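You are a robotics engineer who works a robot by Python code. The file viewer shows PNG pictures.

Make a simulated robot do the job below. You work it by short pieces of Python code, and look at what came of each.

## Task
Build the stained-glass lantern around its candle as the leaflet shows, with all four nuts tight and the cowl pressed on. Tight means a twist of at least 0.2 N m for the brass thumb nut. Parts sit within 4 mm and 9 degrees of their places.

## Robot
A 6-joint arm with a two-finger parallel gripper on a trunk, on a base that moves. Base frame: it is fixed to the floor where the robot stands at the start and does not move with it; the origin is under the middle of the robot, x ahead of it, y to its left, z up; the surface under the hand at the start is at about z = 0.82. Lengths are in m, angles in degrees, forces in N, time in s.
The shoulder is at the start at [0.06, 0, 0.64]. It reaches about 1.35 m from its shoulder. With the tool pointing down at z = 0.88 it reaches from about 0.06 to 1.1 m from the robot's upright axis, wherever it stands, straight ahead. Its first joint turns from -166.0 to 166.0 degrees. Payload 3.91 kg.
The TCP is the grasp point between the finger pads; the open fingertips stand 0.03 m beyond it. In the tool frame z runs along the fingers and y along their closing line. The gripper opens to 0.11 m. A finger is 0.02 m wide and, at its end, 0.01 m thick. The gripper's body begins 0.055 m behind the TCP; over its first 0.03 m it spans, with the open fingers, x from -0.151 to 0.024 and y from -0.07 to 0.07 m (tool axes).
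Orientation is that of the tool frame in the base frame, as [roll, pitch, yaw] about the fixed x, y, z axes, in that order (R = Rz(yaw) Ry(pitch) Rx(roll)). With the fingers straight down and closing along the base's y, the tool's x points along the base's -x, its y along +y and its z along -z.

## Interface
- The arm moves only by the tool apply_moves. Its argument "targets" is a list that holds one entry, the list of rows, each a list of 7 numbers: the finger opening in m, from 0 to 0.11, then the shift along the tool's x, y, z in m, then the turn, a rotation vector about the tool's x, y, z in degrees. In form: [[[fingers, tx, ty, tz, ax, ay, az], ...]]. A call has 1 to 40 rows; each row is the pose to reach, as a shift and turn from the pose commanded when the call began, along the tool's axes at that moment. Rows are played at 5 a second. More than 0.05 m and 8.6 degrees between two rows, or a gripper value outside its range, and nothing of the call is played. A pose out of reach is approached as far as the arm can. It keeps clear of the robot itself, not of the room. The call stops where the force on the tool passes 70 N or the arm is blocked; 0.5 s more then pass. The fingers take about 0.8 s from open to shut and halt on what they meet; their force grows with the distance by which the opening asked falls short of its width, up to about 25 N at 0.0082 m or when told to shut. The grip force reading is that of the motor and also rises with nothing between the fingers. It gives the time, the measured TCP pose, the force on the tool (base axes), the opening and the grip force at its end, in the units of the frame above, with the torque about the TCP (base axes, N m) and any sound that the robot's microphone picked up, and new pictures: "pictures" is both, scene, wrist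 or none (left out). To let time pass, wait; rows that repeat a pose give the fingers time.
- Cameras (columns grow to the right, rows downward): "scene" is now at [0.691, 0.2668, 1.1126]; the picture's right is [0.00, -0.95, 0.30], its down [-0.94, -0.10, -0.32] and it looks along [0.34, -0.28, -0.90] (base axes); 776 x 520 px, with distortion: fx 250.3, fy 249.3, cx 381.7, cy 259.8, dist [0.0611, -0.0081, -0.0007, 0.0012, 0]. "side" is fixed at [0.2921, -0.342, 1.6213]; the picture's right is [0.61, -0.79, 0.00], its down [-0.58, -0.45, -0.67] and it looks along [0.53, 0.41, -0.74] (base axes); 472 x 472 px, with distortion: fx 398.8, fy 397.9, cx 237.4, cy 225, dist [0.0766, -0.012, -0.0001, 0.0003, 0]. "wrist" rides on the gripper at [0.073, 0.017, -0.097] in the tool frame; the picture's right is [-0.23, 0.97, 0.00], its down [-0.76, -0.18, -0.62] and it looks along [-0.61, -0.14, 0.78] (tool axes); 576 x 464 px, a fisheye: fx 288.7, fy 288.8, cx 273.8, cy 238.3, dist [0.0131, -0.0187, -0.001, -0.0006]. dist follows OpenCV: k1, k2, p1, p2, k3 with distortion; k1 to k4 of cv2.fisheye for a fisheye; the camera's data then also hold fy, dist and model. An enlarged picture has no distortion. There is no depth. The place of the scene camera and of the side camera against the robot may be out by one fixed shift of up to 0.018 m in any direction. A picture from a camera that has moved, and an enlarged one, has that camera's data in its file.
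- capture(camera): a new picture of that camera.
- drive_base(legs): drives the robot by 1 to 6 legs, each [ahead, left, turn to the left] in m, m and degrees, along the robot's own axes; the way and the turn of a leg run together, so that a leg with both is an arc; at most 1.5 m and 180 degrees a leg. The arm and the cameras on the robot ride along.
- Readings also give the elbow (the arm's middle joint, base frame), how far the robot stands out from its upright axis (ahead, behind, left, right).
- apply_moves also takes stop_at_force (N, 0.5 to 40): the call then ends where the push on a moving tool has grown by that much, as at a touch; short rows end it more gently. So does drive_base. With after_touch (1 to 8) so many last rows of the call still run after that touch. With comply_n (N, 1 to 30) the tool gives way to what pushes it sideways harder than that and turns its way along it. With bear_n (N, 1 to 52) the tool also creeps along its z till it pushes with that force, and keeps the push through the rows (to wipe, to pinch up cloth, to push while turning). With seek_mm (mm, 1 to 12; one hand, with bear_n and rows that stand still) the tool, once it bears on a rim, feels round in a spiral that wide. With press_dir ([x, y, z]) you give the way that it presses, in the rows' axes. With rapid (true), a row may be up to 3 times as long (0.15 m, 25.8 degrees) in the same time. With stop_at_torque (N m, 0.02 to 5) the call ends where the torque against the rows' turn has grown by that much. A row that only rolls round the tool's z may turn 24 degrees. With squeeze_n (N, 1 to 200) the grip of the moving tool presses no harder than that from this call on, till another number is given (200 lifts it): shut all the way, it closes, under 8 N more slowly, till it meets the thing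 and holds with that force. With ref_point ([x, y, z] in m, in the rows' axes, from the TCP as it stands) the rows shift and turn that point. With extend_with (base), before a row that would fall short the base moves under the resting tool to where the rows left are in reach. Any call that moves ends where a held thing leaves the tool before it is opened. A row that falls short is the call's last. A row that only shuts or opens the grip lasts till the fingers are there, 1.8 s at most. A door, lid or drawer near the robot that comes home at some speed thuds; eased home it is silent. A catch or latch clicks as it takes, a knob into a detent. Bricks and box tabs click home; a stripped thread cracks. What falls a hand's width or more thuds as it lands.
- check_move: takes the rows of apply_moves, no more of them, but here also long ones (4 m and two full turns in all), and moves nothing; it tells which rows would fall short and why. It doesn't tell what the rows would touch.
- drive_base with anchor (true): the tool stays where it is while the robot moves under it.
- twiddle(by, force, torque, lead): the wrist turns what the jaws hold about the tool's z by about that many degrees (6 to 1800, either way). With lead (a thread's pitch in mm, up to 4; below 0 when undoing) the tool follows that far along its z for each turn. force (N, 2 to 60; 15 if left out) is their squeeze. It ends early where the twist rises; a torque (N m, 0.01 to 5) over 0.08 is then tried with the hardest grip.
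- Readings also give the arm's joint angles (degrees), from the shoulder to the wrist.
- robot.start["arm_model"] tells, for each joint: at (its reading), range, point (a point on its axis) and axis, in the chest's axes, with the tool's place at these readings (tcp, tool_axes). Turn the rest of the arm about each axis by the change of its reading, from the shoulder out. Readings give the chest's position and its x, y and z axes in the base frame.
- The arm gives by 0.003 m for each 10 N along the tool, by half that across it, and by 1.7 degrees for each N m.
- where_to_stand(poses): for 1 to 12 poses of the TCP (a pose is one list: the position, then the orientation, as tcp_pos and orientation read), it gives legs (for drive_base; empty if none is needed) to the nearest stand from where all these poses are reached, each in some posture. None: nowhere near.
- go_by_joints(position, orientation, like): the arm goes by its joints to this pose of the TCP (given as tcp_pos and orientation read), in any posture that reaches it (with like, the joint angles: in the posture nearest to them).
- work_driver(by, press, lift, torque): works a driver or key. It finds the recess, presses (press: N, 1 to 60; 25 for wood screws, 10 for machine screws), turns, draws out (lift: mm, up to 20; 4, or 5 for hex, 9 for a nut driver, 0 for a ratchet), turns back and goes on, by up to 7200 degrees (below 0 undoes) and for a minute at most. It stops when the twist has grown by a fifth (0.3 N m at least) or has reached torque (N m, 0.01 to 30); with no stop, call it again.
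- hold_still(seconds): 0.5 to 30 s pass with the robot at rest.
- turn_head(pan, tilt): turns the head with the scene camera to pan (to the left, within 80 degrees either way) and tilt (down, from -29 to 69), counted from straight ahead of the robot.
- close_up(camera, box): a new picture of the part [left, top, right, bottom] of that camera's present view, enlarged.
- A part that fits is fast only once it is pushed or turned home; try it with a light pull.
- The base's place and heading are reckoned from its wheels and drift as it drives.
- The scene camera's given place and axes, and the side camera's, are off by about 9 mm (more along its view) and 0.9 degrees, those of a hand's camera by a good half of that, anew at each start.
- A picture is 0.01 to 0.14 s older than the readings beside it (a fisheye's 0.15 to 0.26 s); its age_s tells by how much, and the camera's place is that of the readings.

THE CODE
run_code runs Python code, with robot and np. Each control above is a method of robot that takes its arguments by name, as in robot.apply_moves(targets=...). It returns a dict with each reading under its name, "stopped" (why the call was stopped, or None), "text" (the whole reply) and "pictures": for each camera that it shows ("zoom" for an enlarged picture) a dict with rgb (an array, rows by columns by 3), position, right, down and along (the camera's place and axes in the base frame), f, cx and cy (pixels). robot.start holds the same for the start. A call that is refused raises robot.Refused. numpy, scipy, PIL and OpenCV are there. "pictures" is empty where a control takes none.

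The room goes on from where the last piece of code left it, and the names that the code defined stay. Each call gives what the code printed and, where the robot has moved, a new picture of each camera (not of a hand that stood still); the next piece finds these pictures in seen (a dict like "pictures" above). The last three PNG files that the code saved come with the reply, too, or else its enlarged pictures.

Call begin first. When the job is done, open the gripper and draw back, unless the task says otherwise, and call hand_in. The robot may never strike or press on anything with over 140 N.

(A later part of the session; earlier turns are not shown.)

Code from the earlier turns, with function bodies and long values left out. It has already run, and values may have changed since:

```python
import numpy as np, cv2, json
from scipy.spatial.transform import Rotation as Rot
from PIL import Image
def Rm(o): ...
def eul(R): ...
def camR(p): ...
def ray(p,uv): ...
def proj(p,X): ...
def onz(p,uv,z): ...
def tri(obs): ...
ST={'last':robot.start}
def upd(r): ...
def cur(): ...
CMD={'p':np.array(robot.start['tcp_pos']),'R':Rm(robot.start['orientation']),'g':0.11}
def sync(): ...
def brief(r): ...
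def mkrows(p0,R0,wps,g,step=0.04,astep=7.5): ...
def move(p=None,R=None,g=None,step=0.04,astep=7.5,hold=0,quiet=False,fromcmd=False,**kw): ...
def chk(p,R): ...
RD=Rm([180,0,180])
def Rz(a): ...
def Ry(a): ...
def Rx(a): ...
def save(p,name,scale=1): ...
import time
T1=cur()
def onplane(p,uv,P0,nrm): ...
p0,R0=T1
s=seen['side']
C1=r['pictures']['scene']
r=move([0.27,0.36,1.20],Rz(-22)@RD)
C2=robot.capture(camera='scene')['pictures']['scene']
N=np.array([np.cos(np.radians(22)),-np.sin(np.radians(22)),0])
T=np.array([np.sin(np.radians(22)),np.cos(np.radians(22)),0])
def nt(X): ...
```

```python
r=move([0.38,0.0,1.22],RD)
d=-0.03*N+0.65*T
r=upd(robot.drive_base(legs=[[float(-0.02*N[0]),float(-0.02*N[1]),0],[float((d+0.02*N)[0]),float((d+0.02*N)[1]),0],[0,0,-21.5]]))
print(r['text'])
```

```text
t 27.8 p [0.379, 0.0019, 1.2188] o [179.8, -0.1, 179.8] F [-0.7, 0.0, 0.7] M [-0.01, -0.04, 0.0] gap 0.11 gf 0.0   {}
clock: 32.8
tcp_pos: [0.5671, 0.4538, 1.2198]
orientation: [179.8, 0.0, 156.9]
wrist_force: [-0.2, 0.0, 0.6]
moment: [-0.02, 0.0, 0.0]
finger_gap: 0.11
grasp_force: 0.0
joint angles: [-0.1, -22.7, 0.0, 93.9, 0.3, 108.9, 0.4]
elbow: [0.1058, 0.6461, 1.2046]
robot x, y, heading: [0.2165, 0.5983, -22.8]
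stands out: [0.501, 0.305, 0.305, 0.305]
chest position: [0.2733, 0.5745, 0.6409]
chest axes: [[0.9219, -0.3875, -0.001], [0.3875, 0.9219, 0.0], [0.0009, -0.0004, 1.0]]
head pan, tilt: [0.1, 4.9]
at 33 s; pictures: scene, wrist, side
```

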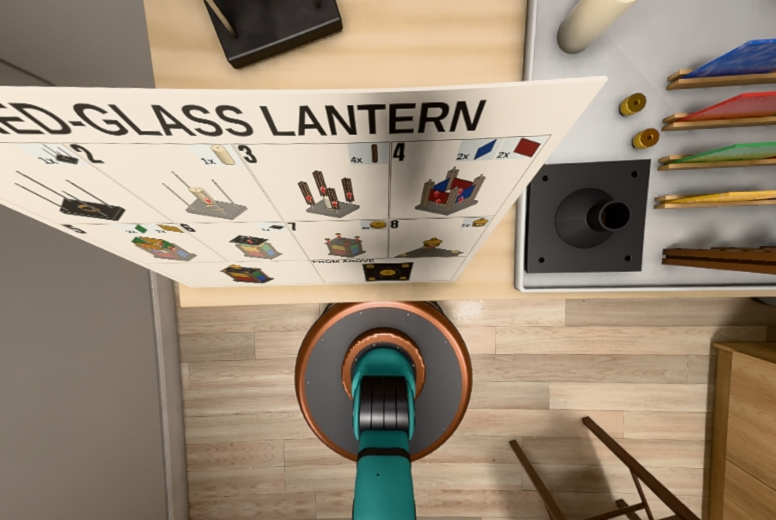

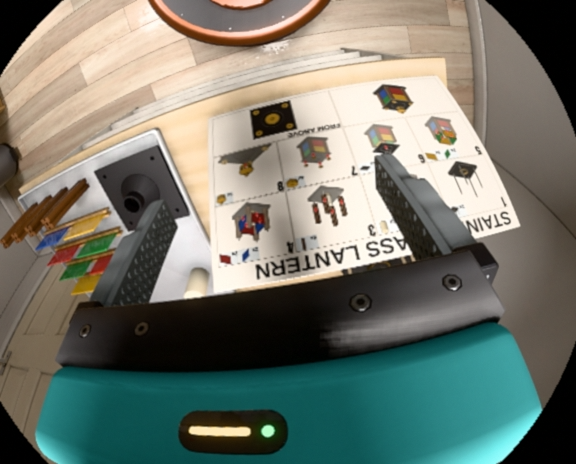

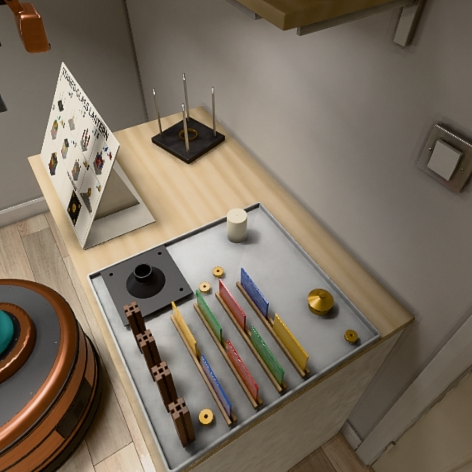

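```python
def NT(n,t,z): return n*N+t*T+np.array([0,0,z])
RT=Rz(-22)@RD
r=move(NT(0.42,0.40,1.20),RT)
r=move(NT(0.46,0.36,1.08),RT)
r=upd(robot.turn_head(pan=0,tilt=10))
w=robot.capture(camera='wrist')['pictures']['wrist']
print(proj(w,NT(0.4222,0.396,0.8415)))
z=robot.close_up(camera='wrist',box=[280,60,400,180]); print(z['text']); print({a:b for a,b in z['pictures']['zoom'].items() if a!='rgb'}); print({a:b for a,b in w.items() if a!='rgb'})
z=robot.close_up(camera='scene',box=[280,200,410,330]); print(z['text']); print({a:b for a,b in z['pictures']['zoom'].items() if a!='rgb'})
```

```text
t 34.9 p [0.5402, 0.2109, 1.1983] o [179.8, -0.3, 157.9] F [0.0, -0.1, 0.0] M [-0.03, 0.0, -0.02] gap 0.11 gf 0.1   {}
t 36.3 p [0.5634, 0.162, 1.0798] o [179.9, -0.1, 158.0] F [-0.7, 0.6, -0.6] M [0.0, 0.0, -0.01] gap 0.11 gf 0.1   {}
[295.4564  67.7965]
3.54 times; it has an f, cx and cy of its own
{'position': array([0.5025, 0.2042, 1.1795]), 'right': array([0.5757, 0.8176, 0.0042]), 'down': array([ 0.6385, -0.4527,  0.6225]), 'along': array([ 0.5109, -0.3557, -0.7826]), 'f': 1020.8, 'cx': -1.1, 'cy': 784.5, 'age_s': 0.211}
{'position': array([0.5025, 0.2042, 1.1795]), 'right': array([0.5757, 0.8176, 0.0042]), 'down': array([ 0.6385, -0.4527,  0.6225]), 'along': array([ 0.5109, -0.3557, -0.7826]), 'f': 288.7, 'cx': 273.8, 'cy': 238.3, 'fy': 288.8, 'dist': array([ 0.0131, -0.0187, -0.001 , -0.0006]), 'model': 'fisheye', 'age_s': 0.211}
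4.00 times; it has an f, cx and cy of its own
{'position': array([0.6454, 0.1287, 1.0868]), 'right': array([-0.3751, -0.927 , -0.0042]), 'down': array([-0.9133,  0.3688,  0.173 ]), 'along': array([-0.1588,  0.0688, -0.9849]), 'f': 1001.3, 'cx': 533.2, 'cy': 238.8, 'age_s': 0.034}
at 37 s; pictures: scene, wrist, side, 041_zoom.png, 042_zoom.png
```

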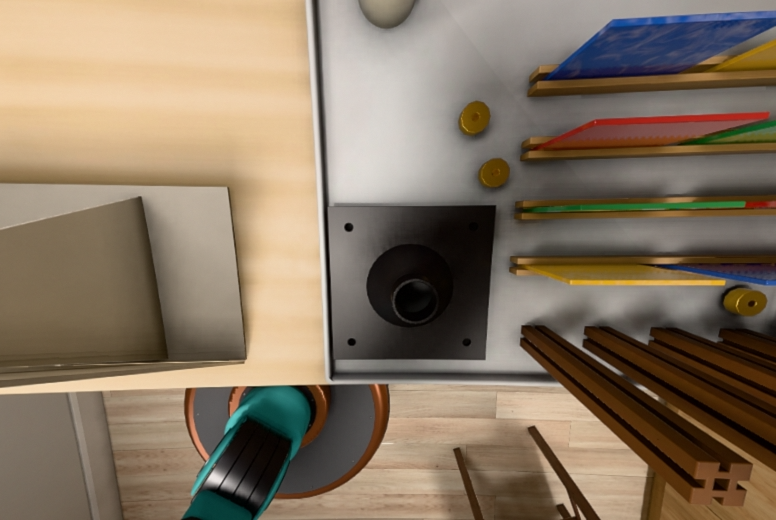

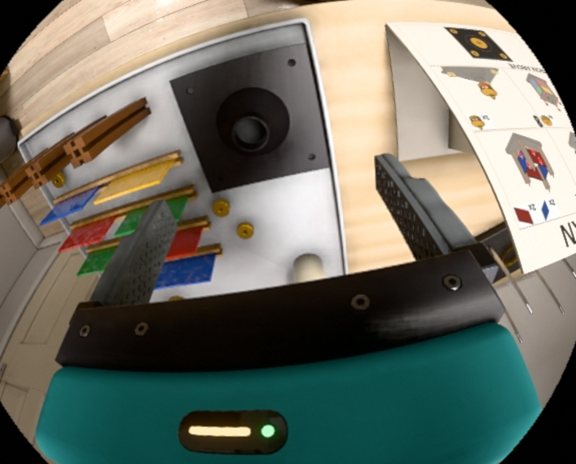

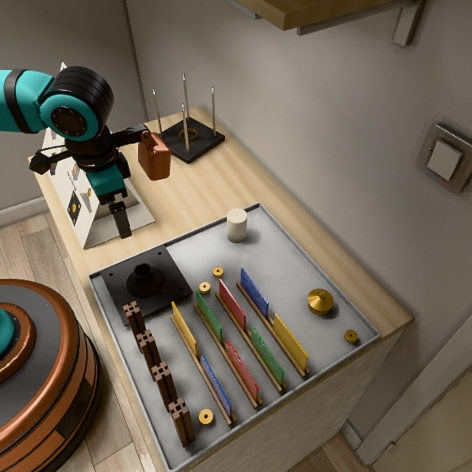

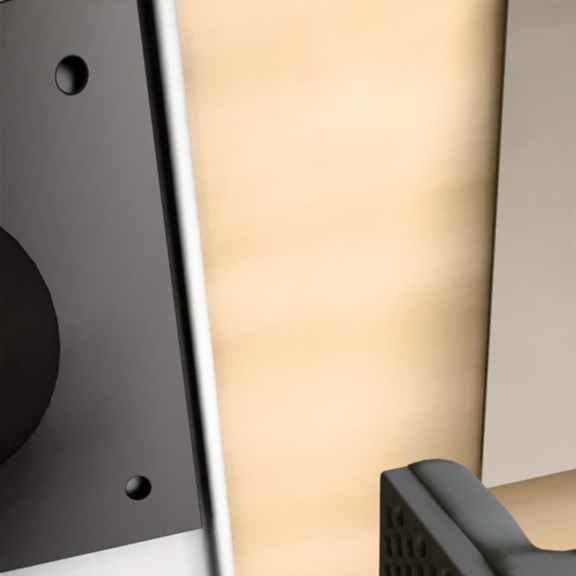

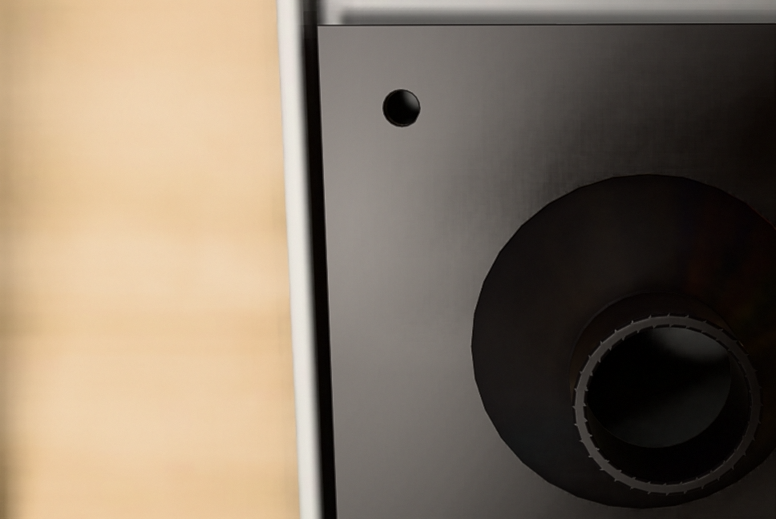

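```python
from scipy import ndimage as ndi, optimize as opt
HEAD={'pan':0,'tilt':10}
def head(pan,tilt):
    r=upd(robot.turn_head(pan=pan,tilt=tilt)); HEAD['pan'],HEAD['tilt']=pan,tilt; return r
def boxpts(x,y,z,n=3):
    return np.array([[a,b,c] for a in np.linspace(*x,n) for b in np.linspace(*y,n) for c in np.linspace(*z,n)])
def headpts(pan,tilt):
    t=np.radians(tilt); a=np.radians(pan)
    fw=np.array([0,np.sin(a),np.cos(a)]); up0=np.array([-1.,0,0]); lf=np.array([0,np.cos(a),-np.sin(a)])
    d=fw*np.cos(t)-up0*np.sin(t); u=up0*np.cos(t)+fw*np.sin(t)
    b=boxpts((-0.022,0.088),(-0.002,0.052),(-0.04,0.04),4)
    return np.array([-0.087,0,-0.131])+b[:,:1]*d+b[:,1:2]*u+b[:,2:]*lf
def spheres(p,R,g=None,hd=None):
    g=CMD['g'] if g is None else g; hd=hd or (HEAD['pan'],HEAD['tilt'])
    L={}
    L['fing']=(np.r_[boxpts((-.01,.01),(g/2,g/2+.012),(-.055,.03)),boxpts((-.01,.01),(-g/2-.012,-g/2),(-.055,.03))],0)
    L['body']=(boxpts((-.026,.026),(-.072,.072),(-.125,-.055),5),0)
    L['sidebox']=(boxpts((-.047,-.02),(-.04,.04),(-.14,-.075)),0)
    L['head']=(headpts(*hd),0)
    L['wcam']=(boxpts((.06,.105),(-.005,.04),(-.135,-.088)),0)
    out={k:(v@R.T+p,r) for k,(v,r) in L.items()}
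    W=p-0.205*R[:,2]; S=np.array(ST['last']['chest position'])
    h=W-S; h[2]=0; rr=np.linalg.norm(h); h/=rr; dz=W[2]-S[2]; d=np.hypot(rr,dz); l1,l2=0.5946,0.551
    a=np.arccos(np.clip((l1*l1+d*d-l2*l2)/(2*l1*d),-1,1))+np.arctan2(dz,rr)
    E=S+l1*(h*np.cos(a)+np.array([0,0,np.sin(a)]))
    f=(W-E)/np.linalg.norm(W-E); up=np.cross(f,np.cross([0,0,1],f)); up/=np.linalg.norm(up)
    E2=E+0.046*up
    out['fore']=(np.array([E2+(W-E2)*s for s in np.linspace(0,0.92,25)]),0.058)
    out['upper']=(np.array([S+(E-S)*s for s in np.linspace(0,1,20)]),0.075)
    side=np.cross([0,0,1],h)
    out['wrist']=(np.array([W+side*s for s in(-0.02,0,0.02)]+[W+R[:,2]*s for s in (0.03,0.06)]),0.055)
    return out
def dbox(P,lo,hi):
    q=np.c_[P@N,P@T,P[:,2]]
    return np.linalg.norm(np.maximum(np.maximum(np.array(lo)-q,q-np.array(hi)),0),axis=1)
OBS={'shelf':([0.70,-0.1,1.385],[1.0,1.8,1.45]),'wall':([0.955,-1,0],[1.2,2,2]),'bracket':([0.72,0.915,1.35],[1,0.95,1.45]),'table':([0.345,-0.05,0],[1,1.0,0.83]),
     'tposts':([0.39,0.03,0.8],[0.45,0.26,0.995]),'tpanes':([0.48,0.02,0.8],[0.68,0.28,0.925])}
LEAFB=[np.array([0.375,0.82]),np.array([0.535,1.098]),0.515,0.955]
def dleaf(P):
    q=np.c_[P@N,P[:,2]]; a,b=LEAFB[:2]; s=np.clip((q-a)@(b-a)/((b-a)@(b-a)),0,1)
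    d1=np.linalg.norm(q-a-s[:,None]*(b-a),axis=1); t=P@T
    d2=np.maximum(np.maximum(LEAFB[2]-t,t-LEAFB[3]),0)
    return np.hypot(d1,d2)
def clear(p,R,g=None,hd=None,skip=()):
    o=[]
    for k,(P,r) in spheres(np.array(p,float),R,g,hd).items():
        o.append((float(dleaf(P).min()-r),k,'leaflet'))
        for n,(lo,hi) in OBS.items():
            if n not in skip: o.append((float(dbox(P,lo,hi).min()-r),k,n))
    o.sort(); return [(round(a,3),b,c) for a,b,c in o[:3]]
def clearpath(p,R,p0=None,R0=None,**kw):
    if p0 is None: p0,R0=cur()
    rv=Rot.from_matrix(R0.T@R).as_rotvec(); p=np.array(p,float)
    n=int(max(2,np.linalg.norm(p-p0)/0.015,np.linalg.norm(rv)/0.1))
    return min((clear(p0+(p-p0)*s,R0@Rot.from_rotvec(rv*s).as_matrix(),**kw)[0]+(round(s,2),) for s in np.linspace(0,1,n+1)))
def smove(p,R,margin=0.012,skip=(),**kw):
    c=clearpath(p,R,skip=skip)
    if c[0]<margin: raise RuntimeError('clearance %s'%(c,))
    return move(p,R,**kw)
def meta(p): return {a:b for a,b in p.items() if a!='rgb'}
def rect(p,O,ex,ey,half,res):
    hx,hy=(half,half) if np.isscalar(half) else half
    xs=np.arange(-round(hx/res),round(hx/res)+1)*res; ys=np.arange(-round(hy/res),round(hy/res)+1)*res
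    X=np.array(O)+xs[None,:,None]*np.array(ex)+ys[:,None,None]*np.array(ey)
    uv=proj(p,X.reshape(-1,3)).reshape(len(ys),len(xs),2).astype(np.float32)
    return cv2.remap(p['rgb'],uv[...,0],uv[...,1],cv2.INTER_CUBIC)
def findcirc(im,rpx,search,rtol=0.12):
    g=np.log(im.astype(np.float32)+12); g=cv2.GaussianBlur(g,(0,0),1.5)
    gx=cv2.Sobel(g,cv2.CV_32F,1,0)/8; gy=cv2.Sobel(g,cv2.CV_32F,0,1)/8
    if gx.ndim==3:
        i=np.argmax(gx**2+gy**2,2)[...,None]; gx=np.take_along_axis(gx,i,2)[...,0]; gy=np.take_along_axis(gy,i,2)[...,0]
    a=np.linspace(0,2*np.pi,72,endpoint=False); c,s=np.cos(a),np.sin(a); cy,cx=(np.array(gx.shape)-1)/2
    def sc(x,y,r):
        X=np.asarray(x)[...,None]+r*c; Y=np.asarray(y)[...,None]+r*s
        u=ndi.map_coordinates(gx,[Y,X],order=1); v=ndi.map_coordinates(gy,[Y,X],order=1)
        return np.sqrt(np.maximum(np.abs(u*c+v*s)-np.abs(-u*s+v*c),0)).mean(-1)
    xs,ys=np.meshgrid(np.arange(-search,search+1,2.)+cx,np.arange(-search,search+1,2.)+cy)
    best=None
    for r in rpx*(1+np.linspace(-rtol,rtol,5)):
        S=sc(xs,ys,r); i=np.unravel_index(S.argmax(),S.shape)
        if best is None or S[i]>best[0]: best=(S[i],xs[i],ys[i],r)
    o=opt.minimize(lambda q:-sc(q[0],q[1],q[2]),best[1:],method='Nelder-Mead',options=dict(xatol=.02,fatol=1e-6,initial_simplex=np.array(best[1:])+np.r_[np.zeros((1,3)),np.eye(3)]))
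    return o.x[0]-cx,o.x[1]-cy,o.x[2],-o.fun
sc=seen['scene']; wr=seen['wrist']
PTS={}
for n,a,b in [('h1',(351,342),(291,62)),('h2',(348,227),(311,156)),('h3',(473,227),(219,178)),('h4',(466,342),(190,90)),('n1',(476,118),(245,231)),('n2',(496,173),(220,208)),('n3',(751,303),(55,181))]:
    X,e=tri([(sc,a),(wr,b)]); PTS[n]=X; print(n,nt(X),e)
print(clear(*cur()))
```

```text
h1 [0.4152 0.3942 0.8345] [1.2729 1.2729]
h2 [0.5389 0.3949 0.8311] [1.4042 1.4042]
h3 [0.5391 0.2705 0.8352] [1.5546 1.5546]
h4 [0.4164 0.2718 0.8349] [0.4647 0.4647]
n1 [0.6398 0.2745 0.8258] [0.6463 0.6463]
n2 [0.5908 0.2507 0.8253] [0.3619 0.3619]
n3 [ 0.4615 -0.003   0.8289] [1.6481 1.6481]
[(0.065, 'fing', 'tposts'), (0.092, 'fing', 'leaflet'), (0.101, 'body', 'leaflet')]
at 37 s; pictures: none, as the robot has not moved
```

```python
def zoomat(cam,full,X,size=None):
    uv=proj(full,X); H,W=full['rgb'].shape[:2]
    if not(12<uv[0]<W-12 and 12<uv[1]<H-12): return None
    if (np.array(X)-full['position'])@full['along']<=0.01: return None
    s=size or (86 if cam=='scene' else 70)
    l=float(np.clip(uv[0]-s/2,0,W-s)); t=float(np.clip(uv[1]-s/2,0,H-s))
    return robot.close_up(camera=cam,box=[int(l),int(t),int(l)+int(s),int(t)+int(s)])['pictures']['zoom']
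def snap():
    return {c:robot.capture(camera=c)['pictures'][c] for c in('scene','wrist')}
CAL=[]
def collect(names):
    r=upd(robot.hold_still(seconds=0.6))
    F=snap(); d=dict(full=F,r={k:v for k,v in r.items() if k not in('pictures','text')},z={},head=dict(HEAD))
    for c in F:
        for n in names:
            z=zoomat(c,F[c],PTS[n])
            if z is not None: d['z'][c,n]=z
    CAL.append(d); return d
t0=time.time()
names=['h1','h2','h3','h4','n1','n2']
d=collect(names); print(time.time()-t0,list(d['z']))
def sheet(ims,name,cols=6,labels=None):
    h=max(i.shape[0] for i in ims); w=max(i.shape[1] for i in ims); rows=(len(ims)+cols-1)//cols
    S=np.zeros((rows*(h+2),min(cols,len(ims))*(w+2),3),np.uint8)
    for k,i in enumerate(ims):
        i=i.copy()
        if labels: cv2.putText(i,str(labels[k]),(2,12),cv2.FONT_HERSHEY_SIMPLEX,0.4,(0,255,0),1)
        y=(k//cols)*(h+2); x=(k%cols)*(w+2); S[y:y+i.shape[0],x:x+i.shape[1]]=i
    Image.fromarray(S).save(name)
ex=np.array([1.,0,0]); ey=np.array([0,1.,0]); ez=np.array([0,0,1.])
sheet([rect(z,PTS[k[1]],-ey,-ex,0.016,0.00016) for k,z in d['z'].items()],'s.png',labels=list(d['z']))
```

```text
25.237125873565674 [('scene', 'h1'), ('scene', 'h2'), ('scene', 'h3'), ('scene', 'h4'), ('scene', 'n1'), ('scene', 'n2'), ('wrist', 'h1'), ('wrist', 'h2'), ('wrist', 'h3'), ('wrist', 'h4'), ('wrist', 'n1'), ('wrist', 'n2')]
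at 38 s; pictures: scene, wrist, side, s.png
```

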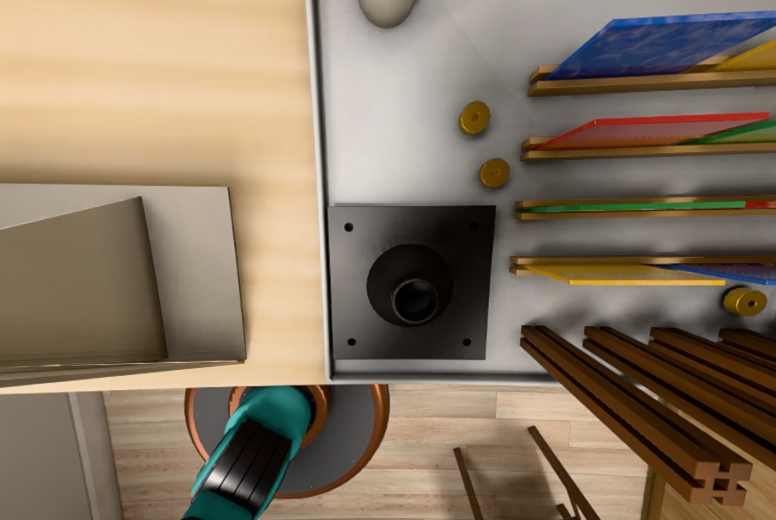

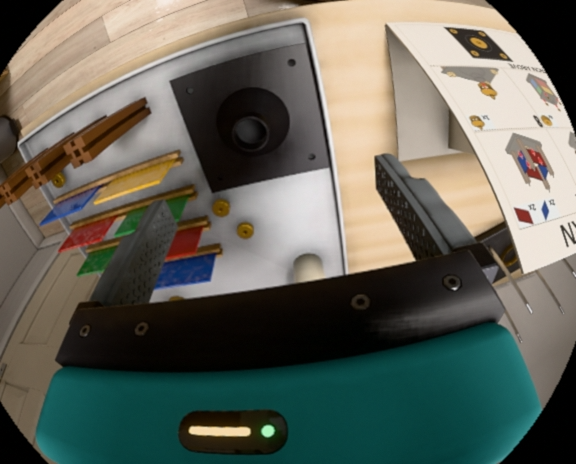

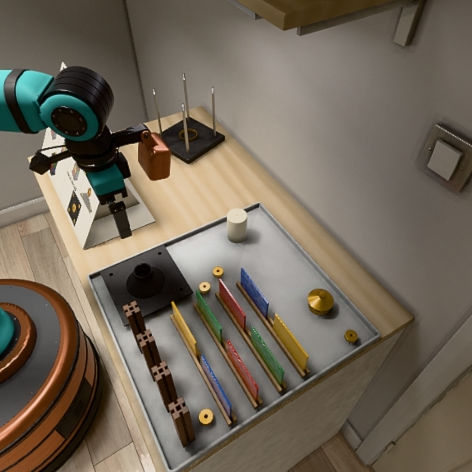

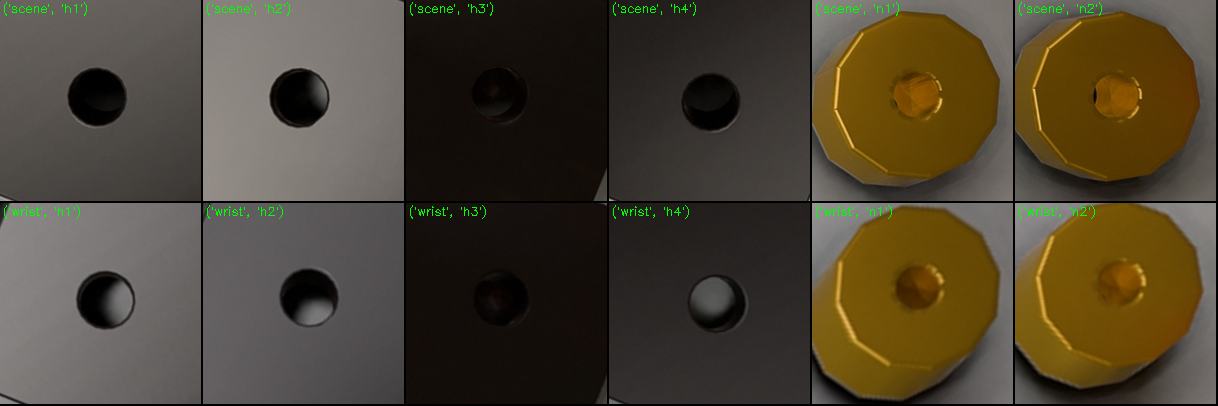

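```python
def Rtool(yaw,tiltn=0,tiltt=0):
    # yaw: direction of the head (base deg); tiltn/tiltt: lean of the finger direction toward +N / +T
    return Rot.from_rotvec(np.radians(-tiltn*T+tiltt*N)).as_matrix()@Rz(yaw)@RD
POSES=[(NT(0.50,0.33,1.05),Rtool(-22-60)),(NT(0.52,0.30,1.06),Rtool(-22-120)),(NT(0.55,0.32,1.06),Rtool(-22-170)),(NT(0.56,0.33,1.05),Rtool(-22-100,-25,0)),
       (NT(0.42,0.33,1.06),Rtool(-22-60,25,0)),(NT(0.42,0.33,1.06),Rtool(-22,25,0)),(NT(0.50,0.26,1.07),Rtool(-22,0,22)),(NT(0.50,0.36,1.06),Rtool(-22,0,-20)),
       (NT(0.50,0.30,1.06),Rtool(-22+50)),(NT(0.50,0.27,1.08),Rtool(-22+100)),(NT(0.43,0.29,1.07),Rtool(-22+80,22,0)),(NT(0.56,0.33,1.04),Rtool(-22,-18,0))]
p0,R0=cur()
for p,R in POSES:
    print(clearpath(p,R,p0,R0)); p0,R0=p,R
```

```text
(0.037, 'fing', 'tposts', np.float64(1.0))
(0.037, 'fing', 'tposts', np.float64(0.0))
(0.071, 'fing', 'tposts', np.float64(0.0))
(0.076, 'fing', 'tpanes', np.float64(1.0))
(0.032, 'fing', 'tposts', np.float64(1.0))
(0.026, 'fing', 'tposts', np.float64(0.2))
(0.027, 'fing', 'tposts', np.float64(0.43))
(0.046, 'fing', 'tposts', np.float64(0.0))
(0.061, 'body', 'leaflet', np.float64(0.0))
(0.051, 'fing', 'tposts', np.float64(0.62))
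(0.036, 'fing', 'tposts', np.float64(0.8))
(0.039, 'fing', 'tposts', np.float64(0.0))
at 38 s; pictures: none, as the robot has not moved
```

```python
for p,R in POSES[:6]:
    r=smove(p,R,astep=6); print(r['joint angles'])
    if r['stopped']: break
    collect(names)
save(np.zeros((4,4,3),np.uint8),'s.png')
```

```text
t 41.2 p [0.5842, 0.1186, 1.05] o [179.8, 0.2, 98.3] F [0.2, -0.2, 0.3] M [-0.01, 0.0, -0.02] gap 0.11 gf 0.0   {}
[33.1, -4.5, 0.0, 96.9, 0.1, 87.1, 25.9]
t 44.7 p [0.5941, 0.0834, 1.059] o [-179.9, 0.3, 37.6] F [-0.2, -0.5, -0.5] M [-0.03, -0.02, -0.02] gap 0.11 gf 0.0   {}
[34.1, -1.1, 0.0, 92.5, -0.1, 88.5, 85.4]
t 47.7 p [0.6293, 0.0913, 1.0606] o [-179.9, 0.1, -12.0] F [0.8, 0.5, -0.6] M [0.0, -0.03, 0.03] gap 0.11 gf 0.0   {}
[30.9, 0.3, 0.0, 90.7, 0.0, 88.9, 138.4]
t 51.4 p [0.6439, 0.096, 1.051] o [-155.6, 4.3, 58.6] F [-0.1, 0.2, -0.6] M [0.01, 0.0, 0.0] gap 0.11 gf 0.0   {}
[25.9, 8.0, 0.0, 84.8, -11.5, 109.2, 72.0]
t 54.8 p [0.5125, 0.1479, 1.0608] o [158.0, 12.4, 95.9] F [-0.6, 0.0, 0.4] M [-0.01, 0.0, 0.02] gap 0.11 gf 0.0   {}
[45.5, -16.7, 0.0, 108.8, 19.0, 70.7, 9.9]
t 58.1 p [0.5137, 0.1491, 1.0581] o [179.9, 25.0, 158.1] F [0.4, -0.4, -0.2] M [-0.02, 0.01, 0.03] gap 0.11 gf 0.0   {}
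[45.4, -16.7, 0.0, 108.9, 19.1, 70.8, -49.9]
at 59 s; pictures: scene, wrist, side
```

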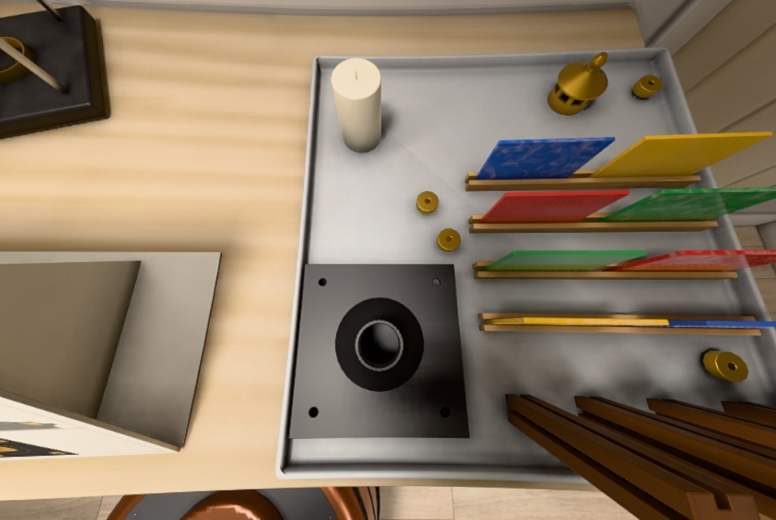

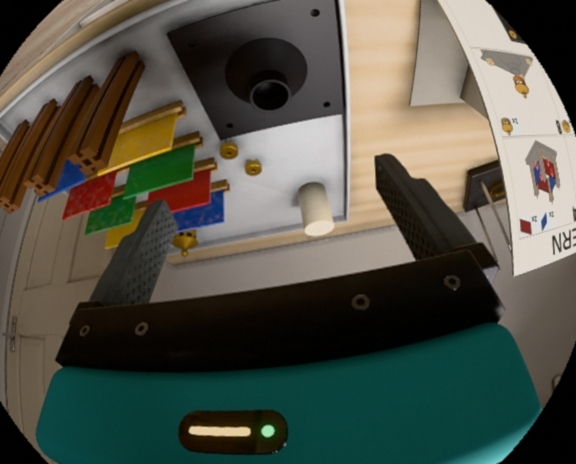

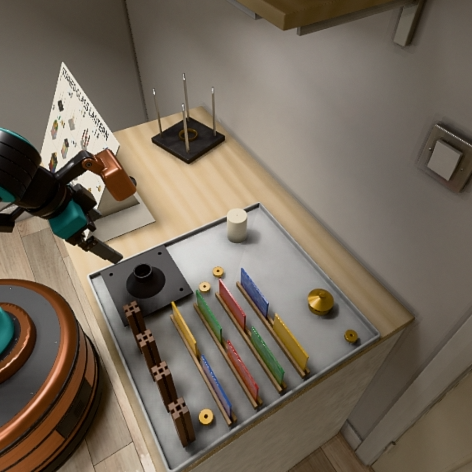

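```python
for p,R in POSES[6:]:
    r=smove(p,R,astep=6); print(r['joint angles'])
    if r['stopped']: break
    collect(names)
r=smove(NT(0.50,0.34,1.05),Rtool(-22))
head(0,22); collect(names)
head(0,-5); collect(names)
head(0,10); collect(names)
save(np.zeros((4,4,3),np.uint8),'s.png')
```

```text
t 60.5 p [0.5598, 0.0545, 1.0718] o [158.0, 0.3, 158.0] F [-0.4, 0.1, 0.4] M [0.02, -0.01, 0.01] gap 0.11 gf 0.1   {}
[43.8, 4.6, 0.0, 86.3, 16.2, 104.0, -42.7]
t 63.3 p [0.6001, 0.1468, 1.0591] o [-159.9, -0.3, 157.9] F [0.8, -0.3, 0.2] M [-0.01, 0.01, -0.04] gap 0.11 gf 0.1   {}
[23.1, -8.7, 0.0, 101.4, -18.7, 79.7, -21.6]
t 66.3 p [0.5748, 0.0892, 1.0614] o [-179.8, 0.0, -152.1] F [0.6, 0.5, 0.7] M [0.0, -0.02, -0.01] gap 0.11 gf 0.0   {}
[35.5, -2.6, 0.0, 93.9, 0.0, 88.4, -86.3]
t 69.3 p [0.5645, 0.0633, 1.0784] o [179.9, 0.0, -101.8] F [0.2, 0.0, 0.6] M [0.02, 0.05, 0.01] gap 0.11 gf 0.1   {}
[37.6, -0.7, 0.0, 90.0, 0.0, 90.6, -138.6]
t 71.5 p [0.5084, 0.1077, 1.0714] o [-158.3, 3.8, -121.1] F [-0.2, -0.1, 0.6] M [0.0, -0.02, 0.02] gap 0.11 gf 0.3   {}
[47.0, -12.4, 0.0, 103.6, 16.8, 74.2, -130.4]
t 75.7 p [0.6416, 0.0959, 1.039] o [179.9, -18.0, 158.2] F [-0.5, -0.1, -0.2] M [0.01, -0.02, 0.01] gap 0.11 gf 0.1   {}
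[26.9, 5.9, 0.0, 87.7, -8.5, 102.1, -28.6]
t 77.6 p [0.5919, 0.1268, 1.0504] o [-179.8, -0.2, 157.7] F [-0.6, -0.1, -0.2] M [0.0, 0.06, -0.02] gap 0.11 gf 0.1   {}
at 83 s; pictures: scene, wrist, side
```

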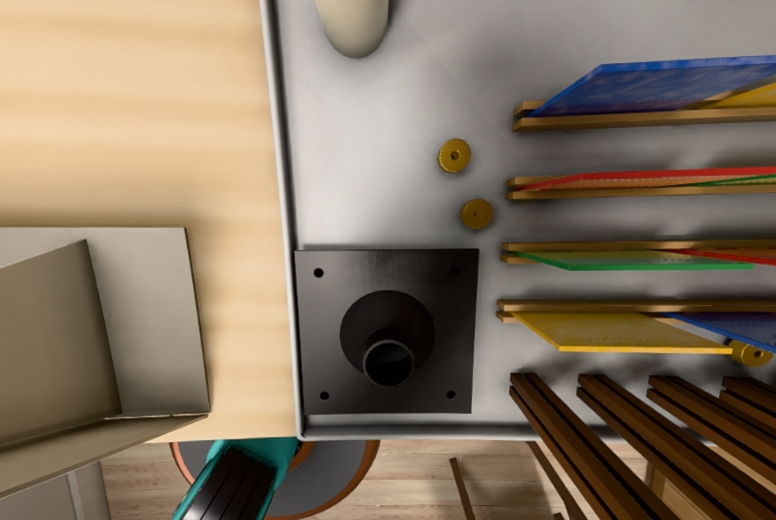

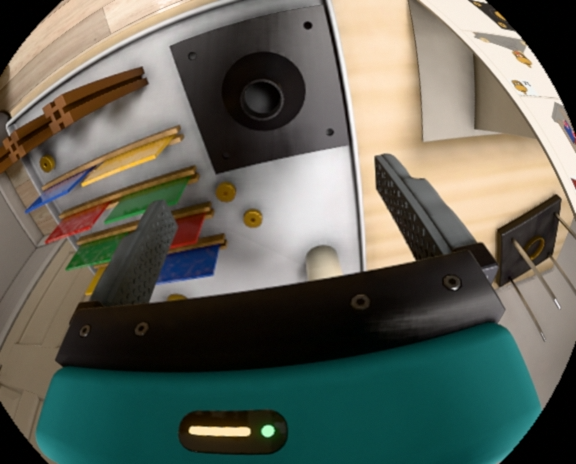

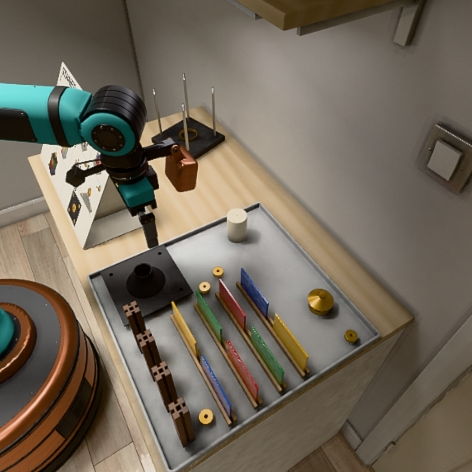

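```python
def detect(z,X,r,search=0.012,res=0.00016):
    half=r*1.3+search
    im=rect(z,X,-ey,-ex,half,res)
    dx,dy,rr,s=findcirc(im,r/res,search/res)
    Xc=np.array(X)-ey*dx*res-ex*dy*res
    v=im.copy(); c=(np.array(im.shape[:2])-1)/2
    v=np.clip((v/255.)**0.6*255,0,255).astype(np.uint8)
    cv2.circle(v,(int(round((c[1]+dx)*16)),int(round((c[0]+dy)*16))),int(rr*16),(0,255,255),1,cv2.LINE_AA,4)
    return Xc,rr*res,s,v
OB=[];ims=[];lab=[]
for i,d in enumerate(CAL):
    for (c,n),z in d['z'].items():
        Xc,rr,s,v=detect(z,PTS[n],0.0045 if n[0]=='h' else 0.0036)
        OB.append(dict(i=i,c=c,n=n,uv=proj(z,Xc),z=z,s=s,r=rr)); ims.append(cv2.resize(v,(100,100),interpolation=cv2.INTER_AREA)); lab.append('%d %s%s'%(len(OB)-1,c[0],n))
print(len(OB)); sheet(ims,'s.png',cols=16,labels=lab)
print(np.round([o['s'] for o in OB],2))
```

```text
189
[0.61 0.57 0.28 0.52 0.25 0.26 0.51 0.47 0.3  0.4  0.32 0.29 0.61 0.65 0.45 0.54 0.47 0.43 0.54 0.46 0.3  0.44 0.28 0.22 0.49 0.08 0.16 0.38 0.25 0.21 0.63
 0.58 0.46 0.48 0.43 0.42 0.1  0.08 0.1  0.15 0.23 0.13 0.55 0.64 0.46 0.53 0.53 0.48 0.1  0.09 0.14 0.21 0.2  0.16 0.37 0.59 0.48 0.54 0.32 0.28 0.66 0.64
 0.49 0.54 0.44 0.44 0.46 0.5  0.44 0.36 0.4  0.39 0.68 0.55 0.48 0.4  0.36 0.29 0.6  0.51 0.31 0.39 0.37 0.65 0.66 0.64 0.57 0.45 0.55 0.67 0.63 0.49 0.54
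 0.42 0.48 0.49 0.56 0.48 0.57 0.28 0.22 0.47 0.42 0.39 0.45 0.3  0.22 0.63 0.57 0.44 0.45 0.26 0.28 0.66 0.63 0.48 0.44 0.42 0.46 0.54 0.28 0.22 0.38 0.25
 0.23 0.65 0.64 0.44 0.54 0.48 0.47 0.08 0.12 0.11 0.39 0.25 0.27 0.17 0.6  0.56 0.51 0.23 0.23 0.35 0.61 0.47 0.5  0.4  0.3  0.51 0.5  0.43 0.54 0.29 0.35
 0.57 0.64 0.28 0.51 0.3  0.27 0.56 0.49 0.28 0.44 0.34 0.23 0.64 0.29 0.43 0.26 0.56 0.49 0.27 0.44 0.35 0.23 0.56 0.65 0.3  0.5  0.37 0.26 0.56 0.49 0.27
 0.44 0.35 0.23]
at 83 s; pictures: s.png
```

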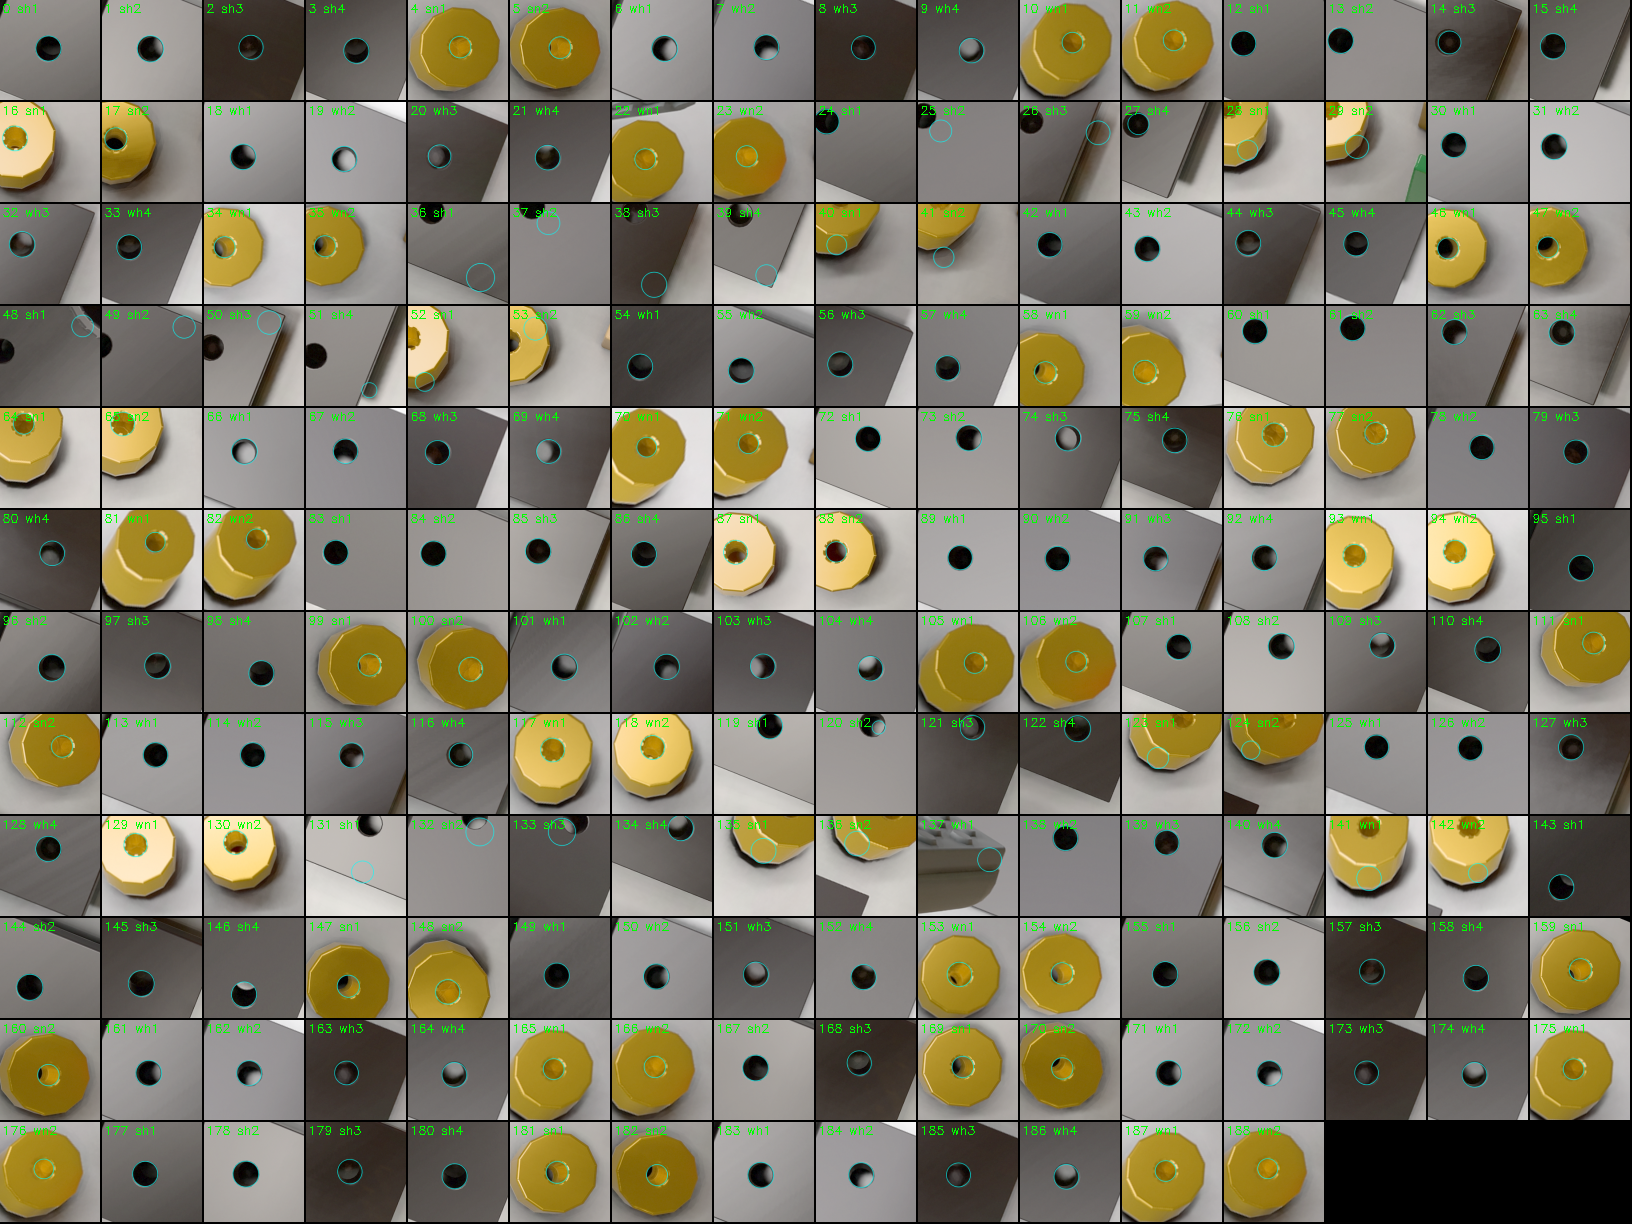

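```python
K={'wrist':np.zeros(9),'scene':np.zeros(9),'side':np.zeros(9)}
def camname(p):
    return p.get('cam')
def fix(p,c,k=None,dpose=None):
    k=K[c] if k is None else k
    Rn=camR(p); U,_,Vt=np.linalg.svd(Rn); Rn=U@Vt
    Rc=Rn@Rot.from_rotvec(k[3:6]).as_matrix(); pos=np.array(p['position'])+Rn@k[:3]+k[6:9]
    if dpose is not None:
        dp,dr,p0=dpose; D=Rot.from_rotvec(dr).as_matrix(); pos=p0+dp+D@(pos-p0); Rc=D@Rc
    q=dict(p); q.update(position=pos,right=Rc[:,0],down=Rc[:,1],along=Rc[:,2],cam=c); return q
def ba(OB,sp=0.0004,sr=0.1,shift=True,verbose=True):
    nv=len(CAL); pn=sorted({o['n'] for o in OB})
    x0=np.r_[K['wrist'][:6],K['scene'],np.concatenate([PTS[n] for n in pn]),np.zeros(nv*6)]
    dc=[]
    for o in OB:
        d=camR(o['z']).T@ray(o['z'],o['uv']); dc.append(d/np.linalg.norm(d))
    def res(x,raw=False):
        k={'wrist':np.r_[x[:6],0,0,0],'scene':x[6:15]}; P=dict(zip(pn,x[15:15+3*len(pn)].reshape(-1,3))); D=x[15+3*len(pn):].reshape(-1,6)
        cams={}
        out=[]
        for o,d in zip(OB,dc):
            key=(o['i'],o['c'])
            if key not in cams: cams[key]=fix(o['z'],o['c'],k[o['c']],(D[o['i'],:3],D[o['i'],3:],np.array(CAL[o['i']]['r']['tcp_pos'])))
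            q=cams[key]; v=camR(q).T@(P[o['n']]-q['position'])
            e=v-d*(v@d); a=np.cross(d,[0,1,0]); a/=np.linalg.norm(a); b=np.cross(d,a)
            out+=[e@a,e@b]
        out=np.array(out)
        if raw: return out.reshape(-1,2),D,P,k
        w=np.repeat([1 if o['n'][0]=='h' else 0.5 for o in OB],2)
        u=out*w/0.00012; u=np.sign(u)*np.sqrt(4*np.log1p(u*u/4))
        return np.r_[u,(D[:,:3]/sp).ravel(),(D[:,3:]/np.radians(sr)).ravel(),x[12:15]/(0.02 if shift else 1e-5)]
    def res2(x):
        e,D,P,k=res(x,True); return np.r_[e.ravel()/0.001,(D[:,:3]/sp).ravel(),(D[:,3:]/np.radians(sr)).ravel(),x[12:15]/(0.02 if shift else 1e-5)]
    x0=opt.least_squares(res2,x0,x_scale=0.001,max_nfev=8,loss='soft_l1').x
    s=opt.least_squares(res,x0,x_scale=0.001,max_nfev=25)
    e,D,P,k=res(s.x,True)
    C=np.linalg.inv(s.jac.T@s.jac); sig=np.sqrt(np.diag(C))
    if verbose:
        print('cost',s.cost,'median err mm',np.median(np.linalg.norm(e,axis=1))*1000,'90%',np.percentile(np.linalg.norm(e,axis=1),90)*1000)
        print('wrist',k['wrist'][:3]*1000,np.degrees(k['wrist'][3:6]),'+-',sig[:3]*1000,np.degrees(sig[3:6]))
        print('scene',k['scene'][:3]*1000,np.degrees(k['scene'][3:6]),k['scene'][6:]*1000,'+-',sig[6:9]*1000,np.degrees(sig[9:12]),sig[12:15]*1000)
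        print(np.c_[D[:,:3]*1000,np.degrees(D[:,3:])].round(2))
        for n in pn: print(n,P[n])
    return k,P,D,e
bad={24,25,26,27,28,29,36,37,38,39,40,41,48,49,50,51,52,53,123,124,131,132,133,134,135,136,137,141,142}
k,P,D,e=ba([o for j,o in enumerate(OB) if j not in bad])
K.update(k); PTS.update(P)
```

```text
cost 263.74912390359543 median err mm 0.2000355198915907 90% 0.7785591967425668
wrist [ 0.5249  3.9286 -1.1704] [-0.0629  0.6111 -0.0338] +- [0.3421 0.3675 0.4105] [0.0536 0.0597 0.0596]
scene [-6.5351 -2.0164 -9.6488] [ 0.0682  0.2987 -0.6329] [-6.1953  0.1424 -6.5325] +- [0.286  0.2993 0.3282] [0.0562 0.0615 0.0583] [0.0579 0.0631 0.1428]
[[-0.01 -0.09 -0.52  0.04  0.04 -0.04]
 [ 0.18  0.16 -0.34 -0.01 -0.04  0.03]
 [-0.77 -0.02 -0.81 -0.04  0.13  0.05]
 [ 0.5  -0.15  0.   -0.01 -0.08  0.04]
 [ 0.23  0.17  0.3   0.07  0.02  0.05]
 [ 0.02 -0.13  0.2  -0.04 -0.04 -0.06]
 [-0.03  0.12 -0.25  0.   -0.06  0.04]
 [-0.1   0.11  0.04  0.04 -0.01  0.  ]
 [ 0.11  0.14  0.19 -0.02 -0.05 -0.01]
 [-0.35  0.22  0.03 -0.03  0.01  0.02]
 [-0.01 -0.07  0.94  0.05  0.02  0.01]
 [ 0.08 -0.2   0.03 -0.06 -0.   -0.08]
 [-0.05  0.22 -0.55  0.05  0.11  0.  ]
 [ 0.04 -0.11  0.24 -0.01 -0.02 -0.04]
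 [ 0.02 -0.18  0.27 -0.01 -0.04  0.03]
 [ 0.12 -0.16  0.23  0.   -0.02 -0.02]]
h1 [0.5353 0.2108 0.8444]
h2 [0.6471 0.1674 0.8444]
h3 [0.6037 0.0556 0.8445]
h4 [0.4919 0.0991 0.8445]
n1 [0.6951 0.0245 0.8416]
n2 [0.6434 0.0212 0.8417]
at 83 s; pictures: none, as the robot has not moved
```

```python
OB=[];ims=[];lab=[]
for i,d in enumerate(CAL):
    for (c,n),z in d['z'].items():
        zf=fix(z,c)
        Xc,rr,s,v=detect(zf,PTS[n],0.0045 if n[0]=='h' else 0.0034,search=0.002,res=0.0001)
        uv=proj(zf,Xc)
        if s>0.17 and 30<uv[0]<z['rgb'].shape[1]-30 and 30<uv[1]<z['rgb'].shape[0]-30:
            OB.append(dict(i=i,c=c,n=n,uv=uv,z=z,s=s,r=rr))
k,P,D,e=ba(OB)
K.update(k); PTS.update(P)
for i in range(len(CAL)):
    print(i,' '.join('%s%s(%.1f,%.1f)'%(o['c'][0],o['n'],*(x*1000)) for o,x in zip(OB,e) if o['i']==i))
print([ (n,np.median([o['r'] for o in OB if o['n']==n])) for n in P])
```

```text
cost 329.0070142735922 median err mm 0.22599253080845488 90% 0.7678829099836472
wrist [ 0.5586  3.8809 -1.1393] [-0.0327  0.6306 -0.0839] +- [0.3381 0.3603 0.3953] [0.0524 0.058  0.0572]
scene [-6.5712 -2.1725 -9.7323] [ 0.0472  0.2136 -0.6406] [-6.4027 -0.1431 -7.09  ] +- [0.2279 0.2613 0.3233] [0.0468 0.0487 0.056 ] [0.0406 0.0346 0.1095]
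[[-0.   -0.1  -0.39  0.03  0.04 -0.  ]
 [ 0.02  0.1  -0.1  -0.   -0.03 -0.  ]
 [-0.14  0.02  0.66 -0.08  0.03 -0.01]
 [ 0.27 -0.11 -0.48  0.02 -0.05  0.01]
 [ 0.15  0.04 -0.26  0.05  0.05  0.04]
 [-0.2   0.05  0.31 -0.05 -0.02 -0.06]
 [-0.02  0.08 -0.33  0.   -0.04  0.04]
 [-0.09  0.14 -0.12  0.01 -0.    0.03]
 [ 0.19  0.09  0.3  -0.01 -0.06  0.  ]
 [-0.19  0.2  -0.19 -0.03  0.01  0.04]
 [-0.05 -0.01  0.65  0.04 -0.   -0.01]
 [ 0.1  -0.06 -0.12 -0.04  0.   -0.06]
 [-0.26  0.25 -0.7   0.05  0.08 -0.01]
 [ 0.05 -0.23  0.25  0.01 -0.01 -0.02]
 [ 0.06 -0.23  0.28 -0.   -0.03  0.04]
 [ 0.12 -0.23  0.23  0.   -0.02 -0.01]]
h1 [0.5351 0.2109 0.8437]
h2 [0.647  0.1675 0.8439]
h3 [0.6037 0.0556 0.8439]
h4 [0.4918 0.099  0.8438]
n1 [0.6951 0.0246 0.8413]
n2 [0.6434 0.0212 0.8412]
0 sh1(0.1,-0.0) sh2(0.1,0.1) sh3(0.0,0.2) sh4(-0.0,0.0) sn1(-0.1,0.2) sn2(-0.2,0.2) wh1(0.1,1.3) wh2(0.1,1.4) wh3(-0.0,1.5) wh4(0.0,1.2) wn1(0.1,1.3) wn2(0.2,1.3)
1 sh1(-0.2,-0.0) sh2(-0.1,-0.0) sh3(-0.2,0.1) sh4(-0.2,0.0) sn1(0.1,0.2) sn2(-0.4,0.0) wh1(-0.2,0.7) wh2(-0.7,0.5) wh3(-0.6,-0.0) wh4(-0.1,0.1) wn1(-0.9,-0.0) wn2(-0.8,0.0)
2 sh1(0.3,-0.1) sh2(0.1,-0.0) sh3(-0.0,-0.2) sh4(0.2,-0.4) sn1(-0.3,-0.1) sn2(0.1,-0.3) wh1(-0.4,-0.7) wh2(0.1,-1.3) wh3(0.8,-0.5) wh4(0.0,-0.1) wn1(1.5,-0.7) wn2(1.2,-0.5)
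3 sh1(-0.3,0.5) sh2(-0.1,0.2) sh3(0.2,0.1) sh4(-0.0,0.6) sn1(0.2,0.0) sn2(0.6,-0.1) wh1(0.1,0.0) wh2(0.0,0.1) wh3(-0.0,0.2) wh4(-0.0,0.1) wn1(0.2,0.1) wn2(0.1,0.3)
4 sh1(0.0,0.1) sh2(0.1,0.0) sh3(0.1,0.1) sh4(-0.0,0.0) sn1(0.4,0.1) sn2(-0.1,0.0) wh1(0.2,0.0) wh2(0.0,0.1) wh3(-0.1,0.0) wh4(0.0,-0.0) wn1(0.1,0.2) wn2(0.0,0.1)
5 sh1(0.0,0.1) sh2(0.0,-0.1) sh3(0.3,-0.2) sh4(0.3,-0.0) sn1(0.1,-0.4) sn2(0.4,-0.0) wh1(0.0,-0.1) wh2(0.1,-0.3) wh3(0.2,-0.2) wh4(-0.0,0.0) wn1(0.4,-0.1) wn2(0.2,-0.2)
6 sh1(-0.1,-0.1) sh2(-0.1,0.1) sh3(-0.3,0.0) sh4(-0.1,-0.0) sn1(-0.6,0.4) sn2(-0.3,0.0) wh2(-0.5,0.1) wh3(-0.3,0.2) wh4(-0.6,0.4) wn1(-0.2,-0.0) wn2(-0.2,0.0)
7 sh1(0.0,0.0) sh2(-0.0,0.1) sh3(-0.1,0.1) sh4(-0.0,0.0) sn1(-0.2,0.0) sn2(-0.1,0.2) wh1(-0.0,0.8) wh2(-0.1,0.6) wh3(-0.1,0.4) wh4(0.1,0.7) wn1(-0.1,-0.2) wn2(-0.0,-0.1)
8 sh1(-0.2,0.0) sh2(-0.2,-0.3) sh3(-0.1,-0.2) sh4(-0.1,-0.0) sn1(0.0,-0.5) sn2(0.4,-0.5) wh1(-0.2,-0.1) wh2(-0.0,-0.1) wh3(-0.2,-0.1) wh4(-0.1,-0.1) wn1(-0.0,-0.0) wn2(-0.1,-0.1)
9 sh1(-0.0,0.1) sh2(-0.2,0.1) sh3(-0.3,-0.1) sh4(-0.1,-0.0) sn1(0.1,0.2) sn2(0.1,0.2) wh1(-0.8,0.2) wh2(-0.6,0.0) wh3(-0.5,0.0) wh4(-0.7,0.4) wn1(0.1,-0.3) wn2(0.2,-0.0)
10 sh1(-0.1,-0.2) sh2(0.1,-0.2) sh3(-0.0,-0.1) sh4(-0.2,-0.0) sn1(0.2,-0.0) sn2(0.0,0.1) wh1(-0.1,-0.1) wh2(-0.1,-0.1) wh3(-0.0,0.0) wh4(-0.1,-0.2) wn1(0.2,-0.1) wn2(0.1,-0.1)
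11 sh1(0.4,0.1) sh2(0.1,0.2) sh3(-0.1,0.1) sh4(0.1,-0.0) sn1(-0.1,0.2) sn2(-0.1,0.1) wh2(0.1,0.1) wh3(0.1,0.2) wh4(0.0,0.0) wn1(0.1,0.1) wn2(-0.0,0.1)
12 sh1(-0.0,0.1) sh2(0.0,0.1) sh3(-0.5,0.1) sh4(-0.4,0.0) sn1(-0.4,0.4) sn2(-1.0,0.2) wh1(-0.1,0.6) wh2(-0.4,0.7) wh3(0.4,0.2) wh4(-0.0,0.5) wn1(-0.5,0.1) wn2(-0.2,0.3)
13 sh1(0.0,-0.1) sh2(-0.0,-0.2) sh3(0.4,-0.2) sh4(0.1,-0.0) sn1(0.3,-0.3) sn2(0.2,-0.1) wh1(0.2,-0.2) wh2(0.2,-0.2) wh3(-0.0,-0.1) wh4(-0.0,-0.3) wn1(0.1,-0.1) wn2(0.2,-0.1)
14 sh2(0.1,-0.1) sh3(0.4,-0.1) sn1(0.3,-0.4) sn2(0.4,-0.3) wh1(0.1,-0.2) wh2(0.3,-0.2) wh3(-0.0,-0.0) wh4(-0.0,-0.2) wn1(0.3,0.0) wn2(0.2,-0.0)
15 sh1(0.1,-0.0) sh2(0.0,-0.2) sh3(0.3,-0.1) sh4(0.1,-0.0) sn1(0.3,-0.3) sn2(0.2,-0.1) wh1(0.2,-0.1) wh2(0.2,-0.1) wh3(-0.0,-0.1) wh4(0.0,-0.2) wn1(0.2,-0.0) wn2(0.2,-0.0)
[('h1', np.float64(0.004375047911159314)), ('h2', np.float64(0.0044346441975342595)), ('h3', np.float64(0.0044506839646806864)), ('h4', np.float64(0.004469255570994679)), ('n1', np.float64(0.003386761453149858)), ('n2', np.float64(0.003458307420098259))]
at 83 s; pictures: none, as the robot has not moved
```

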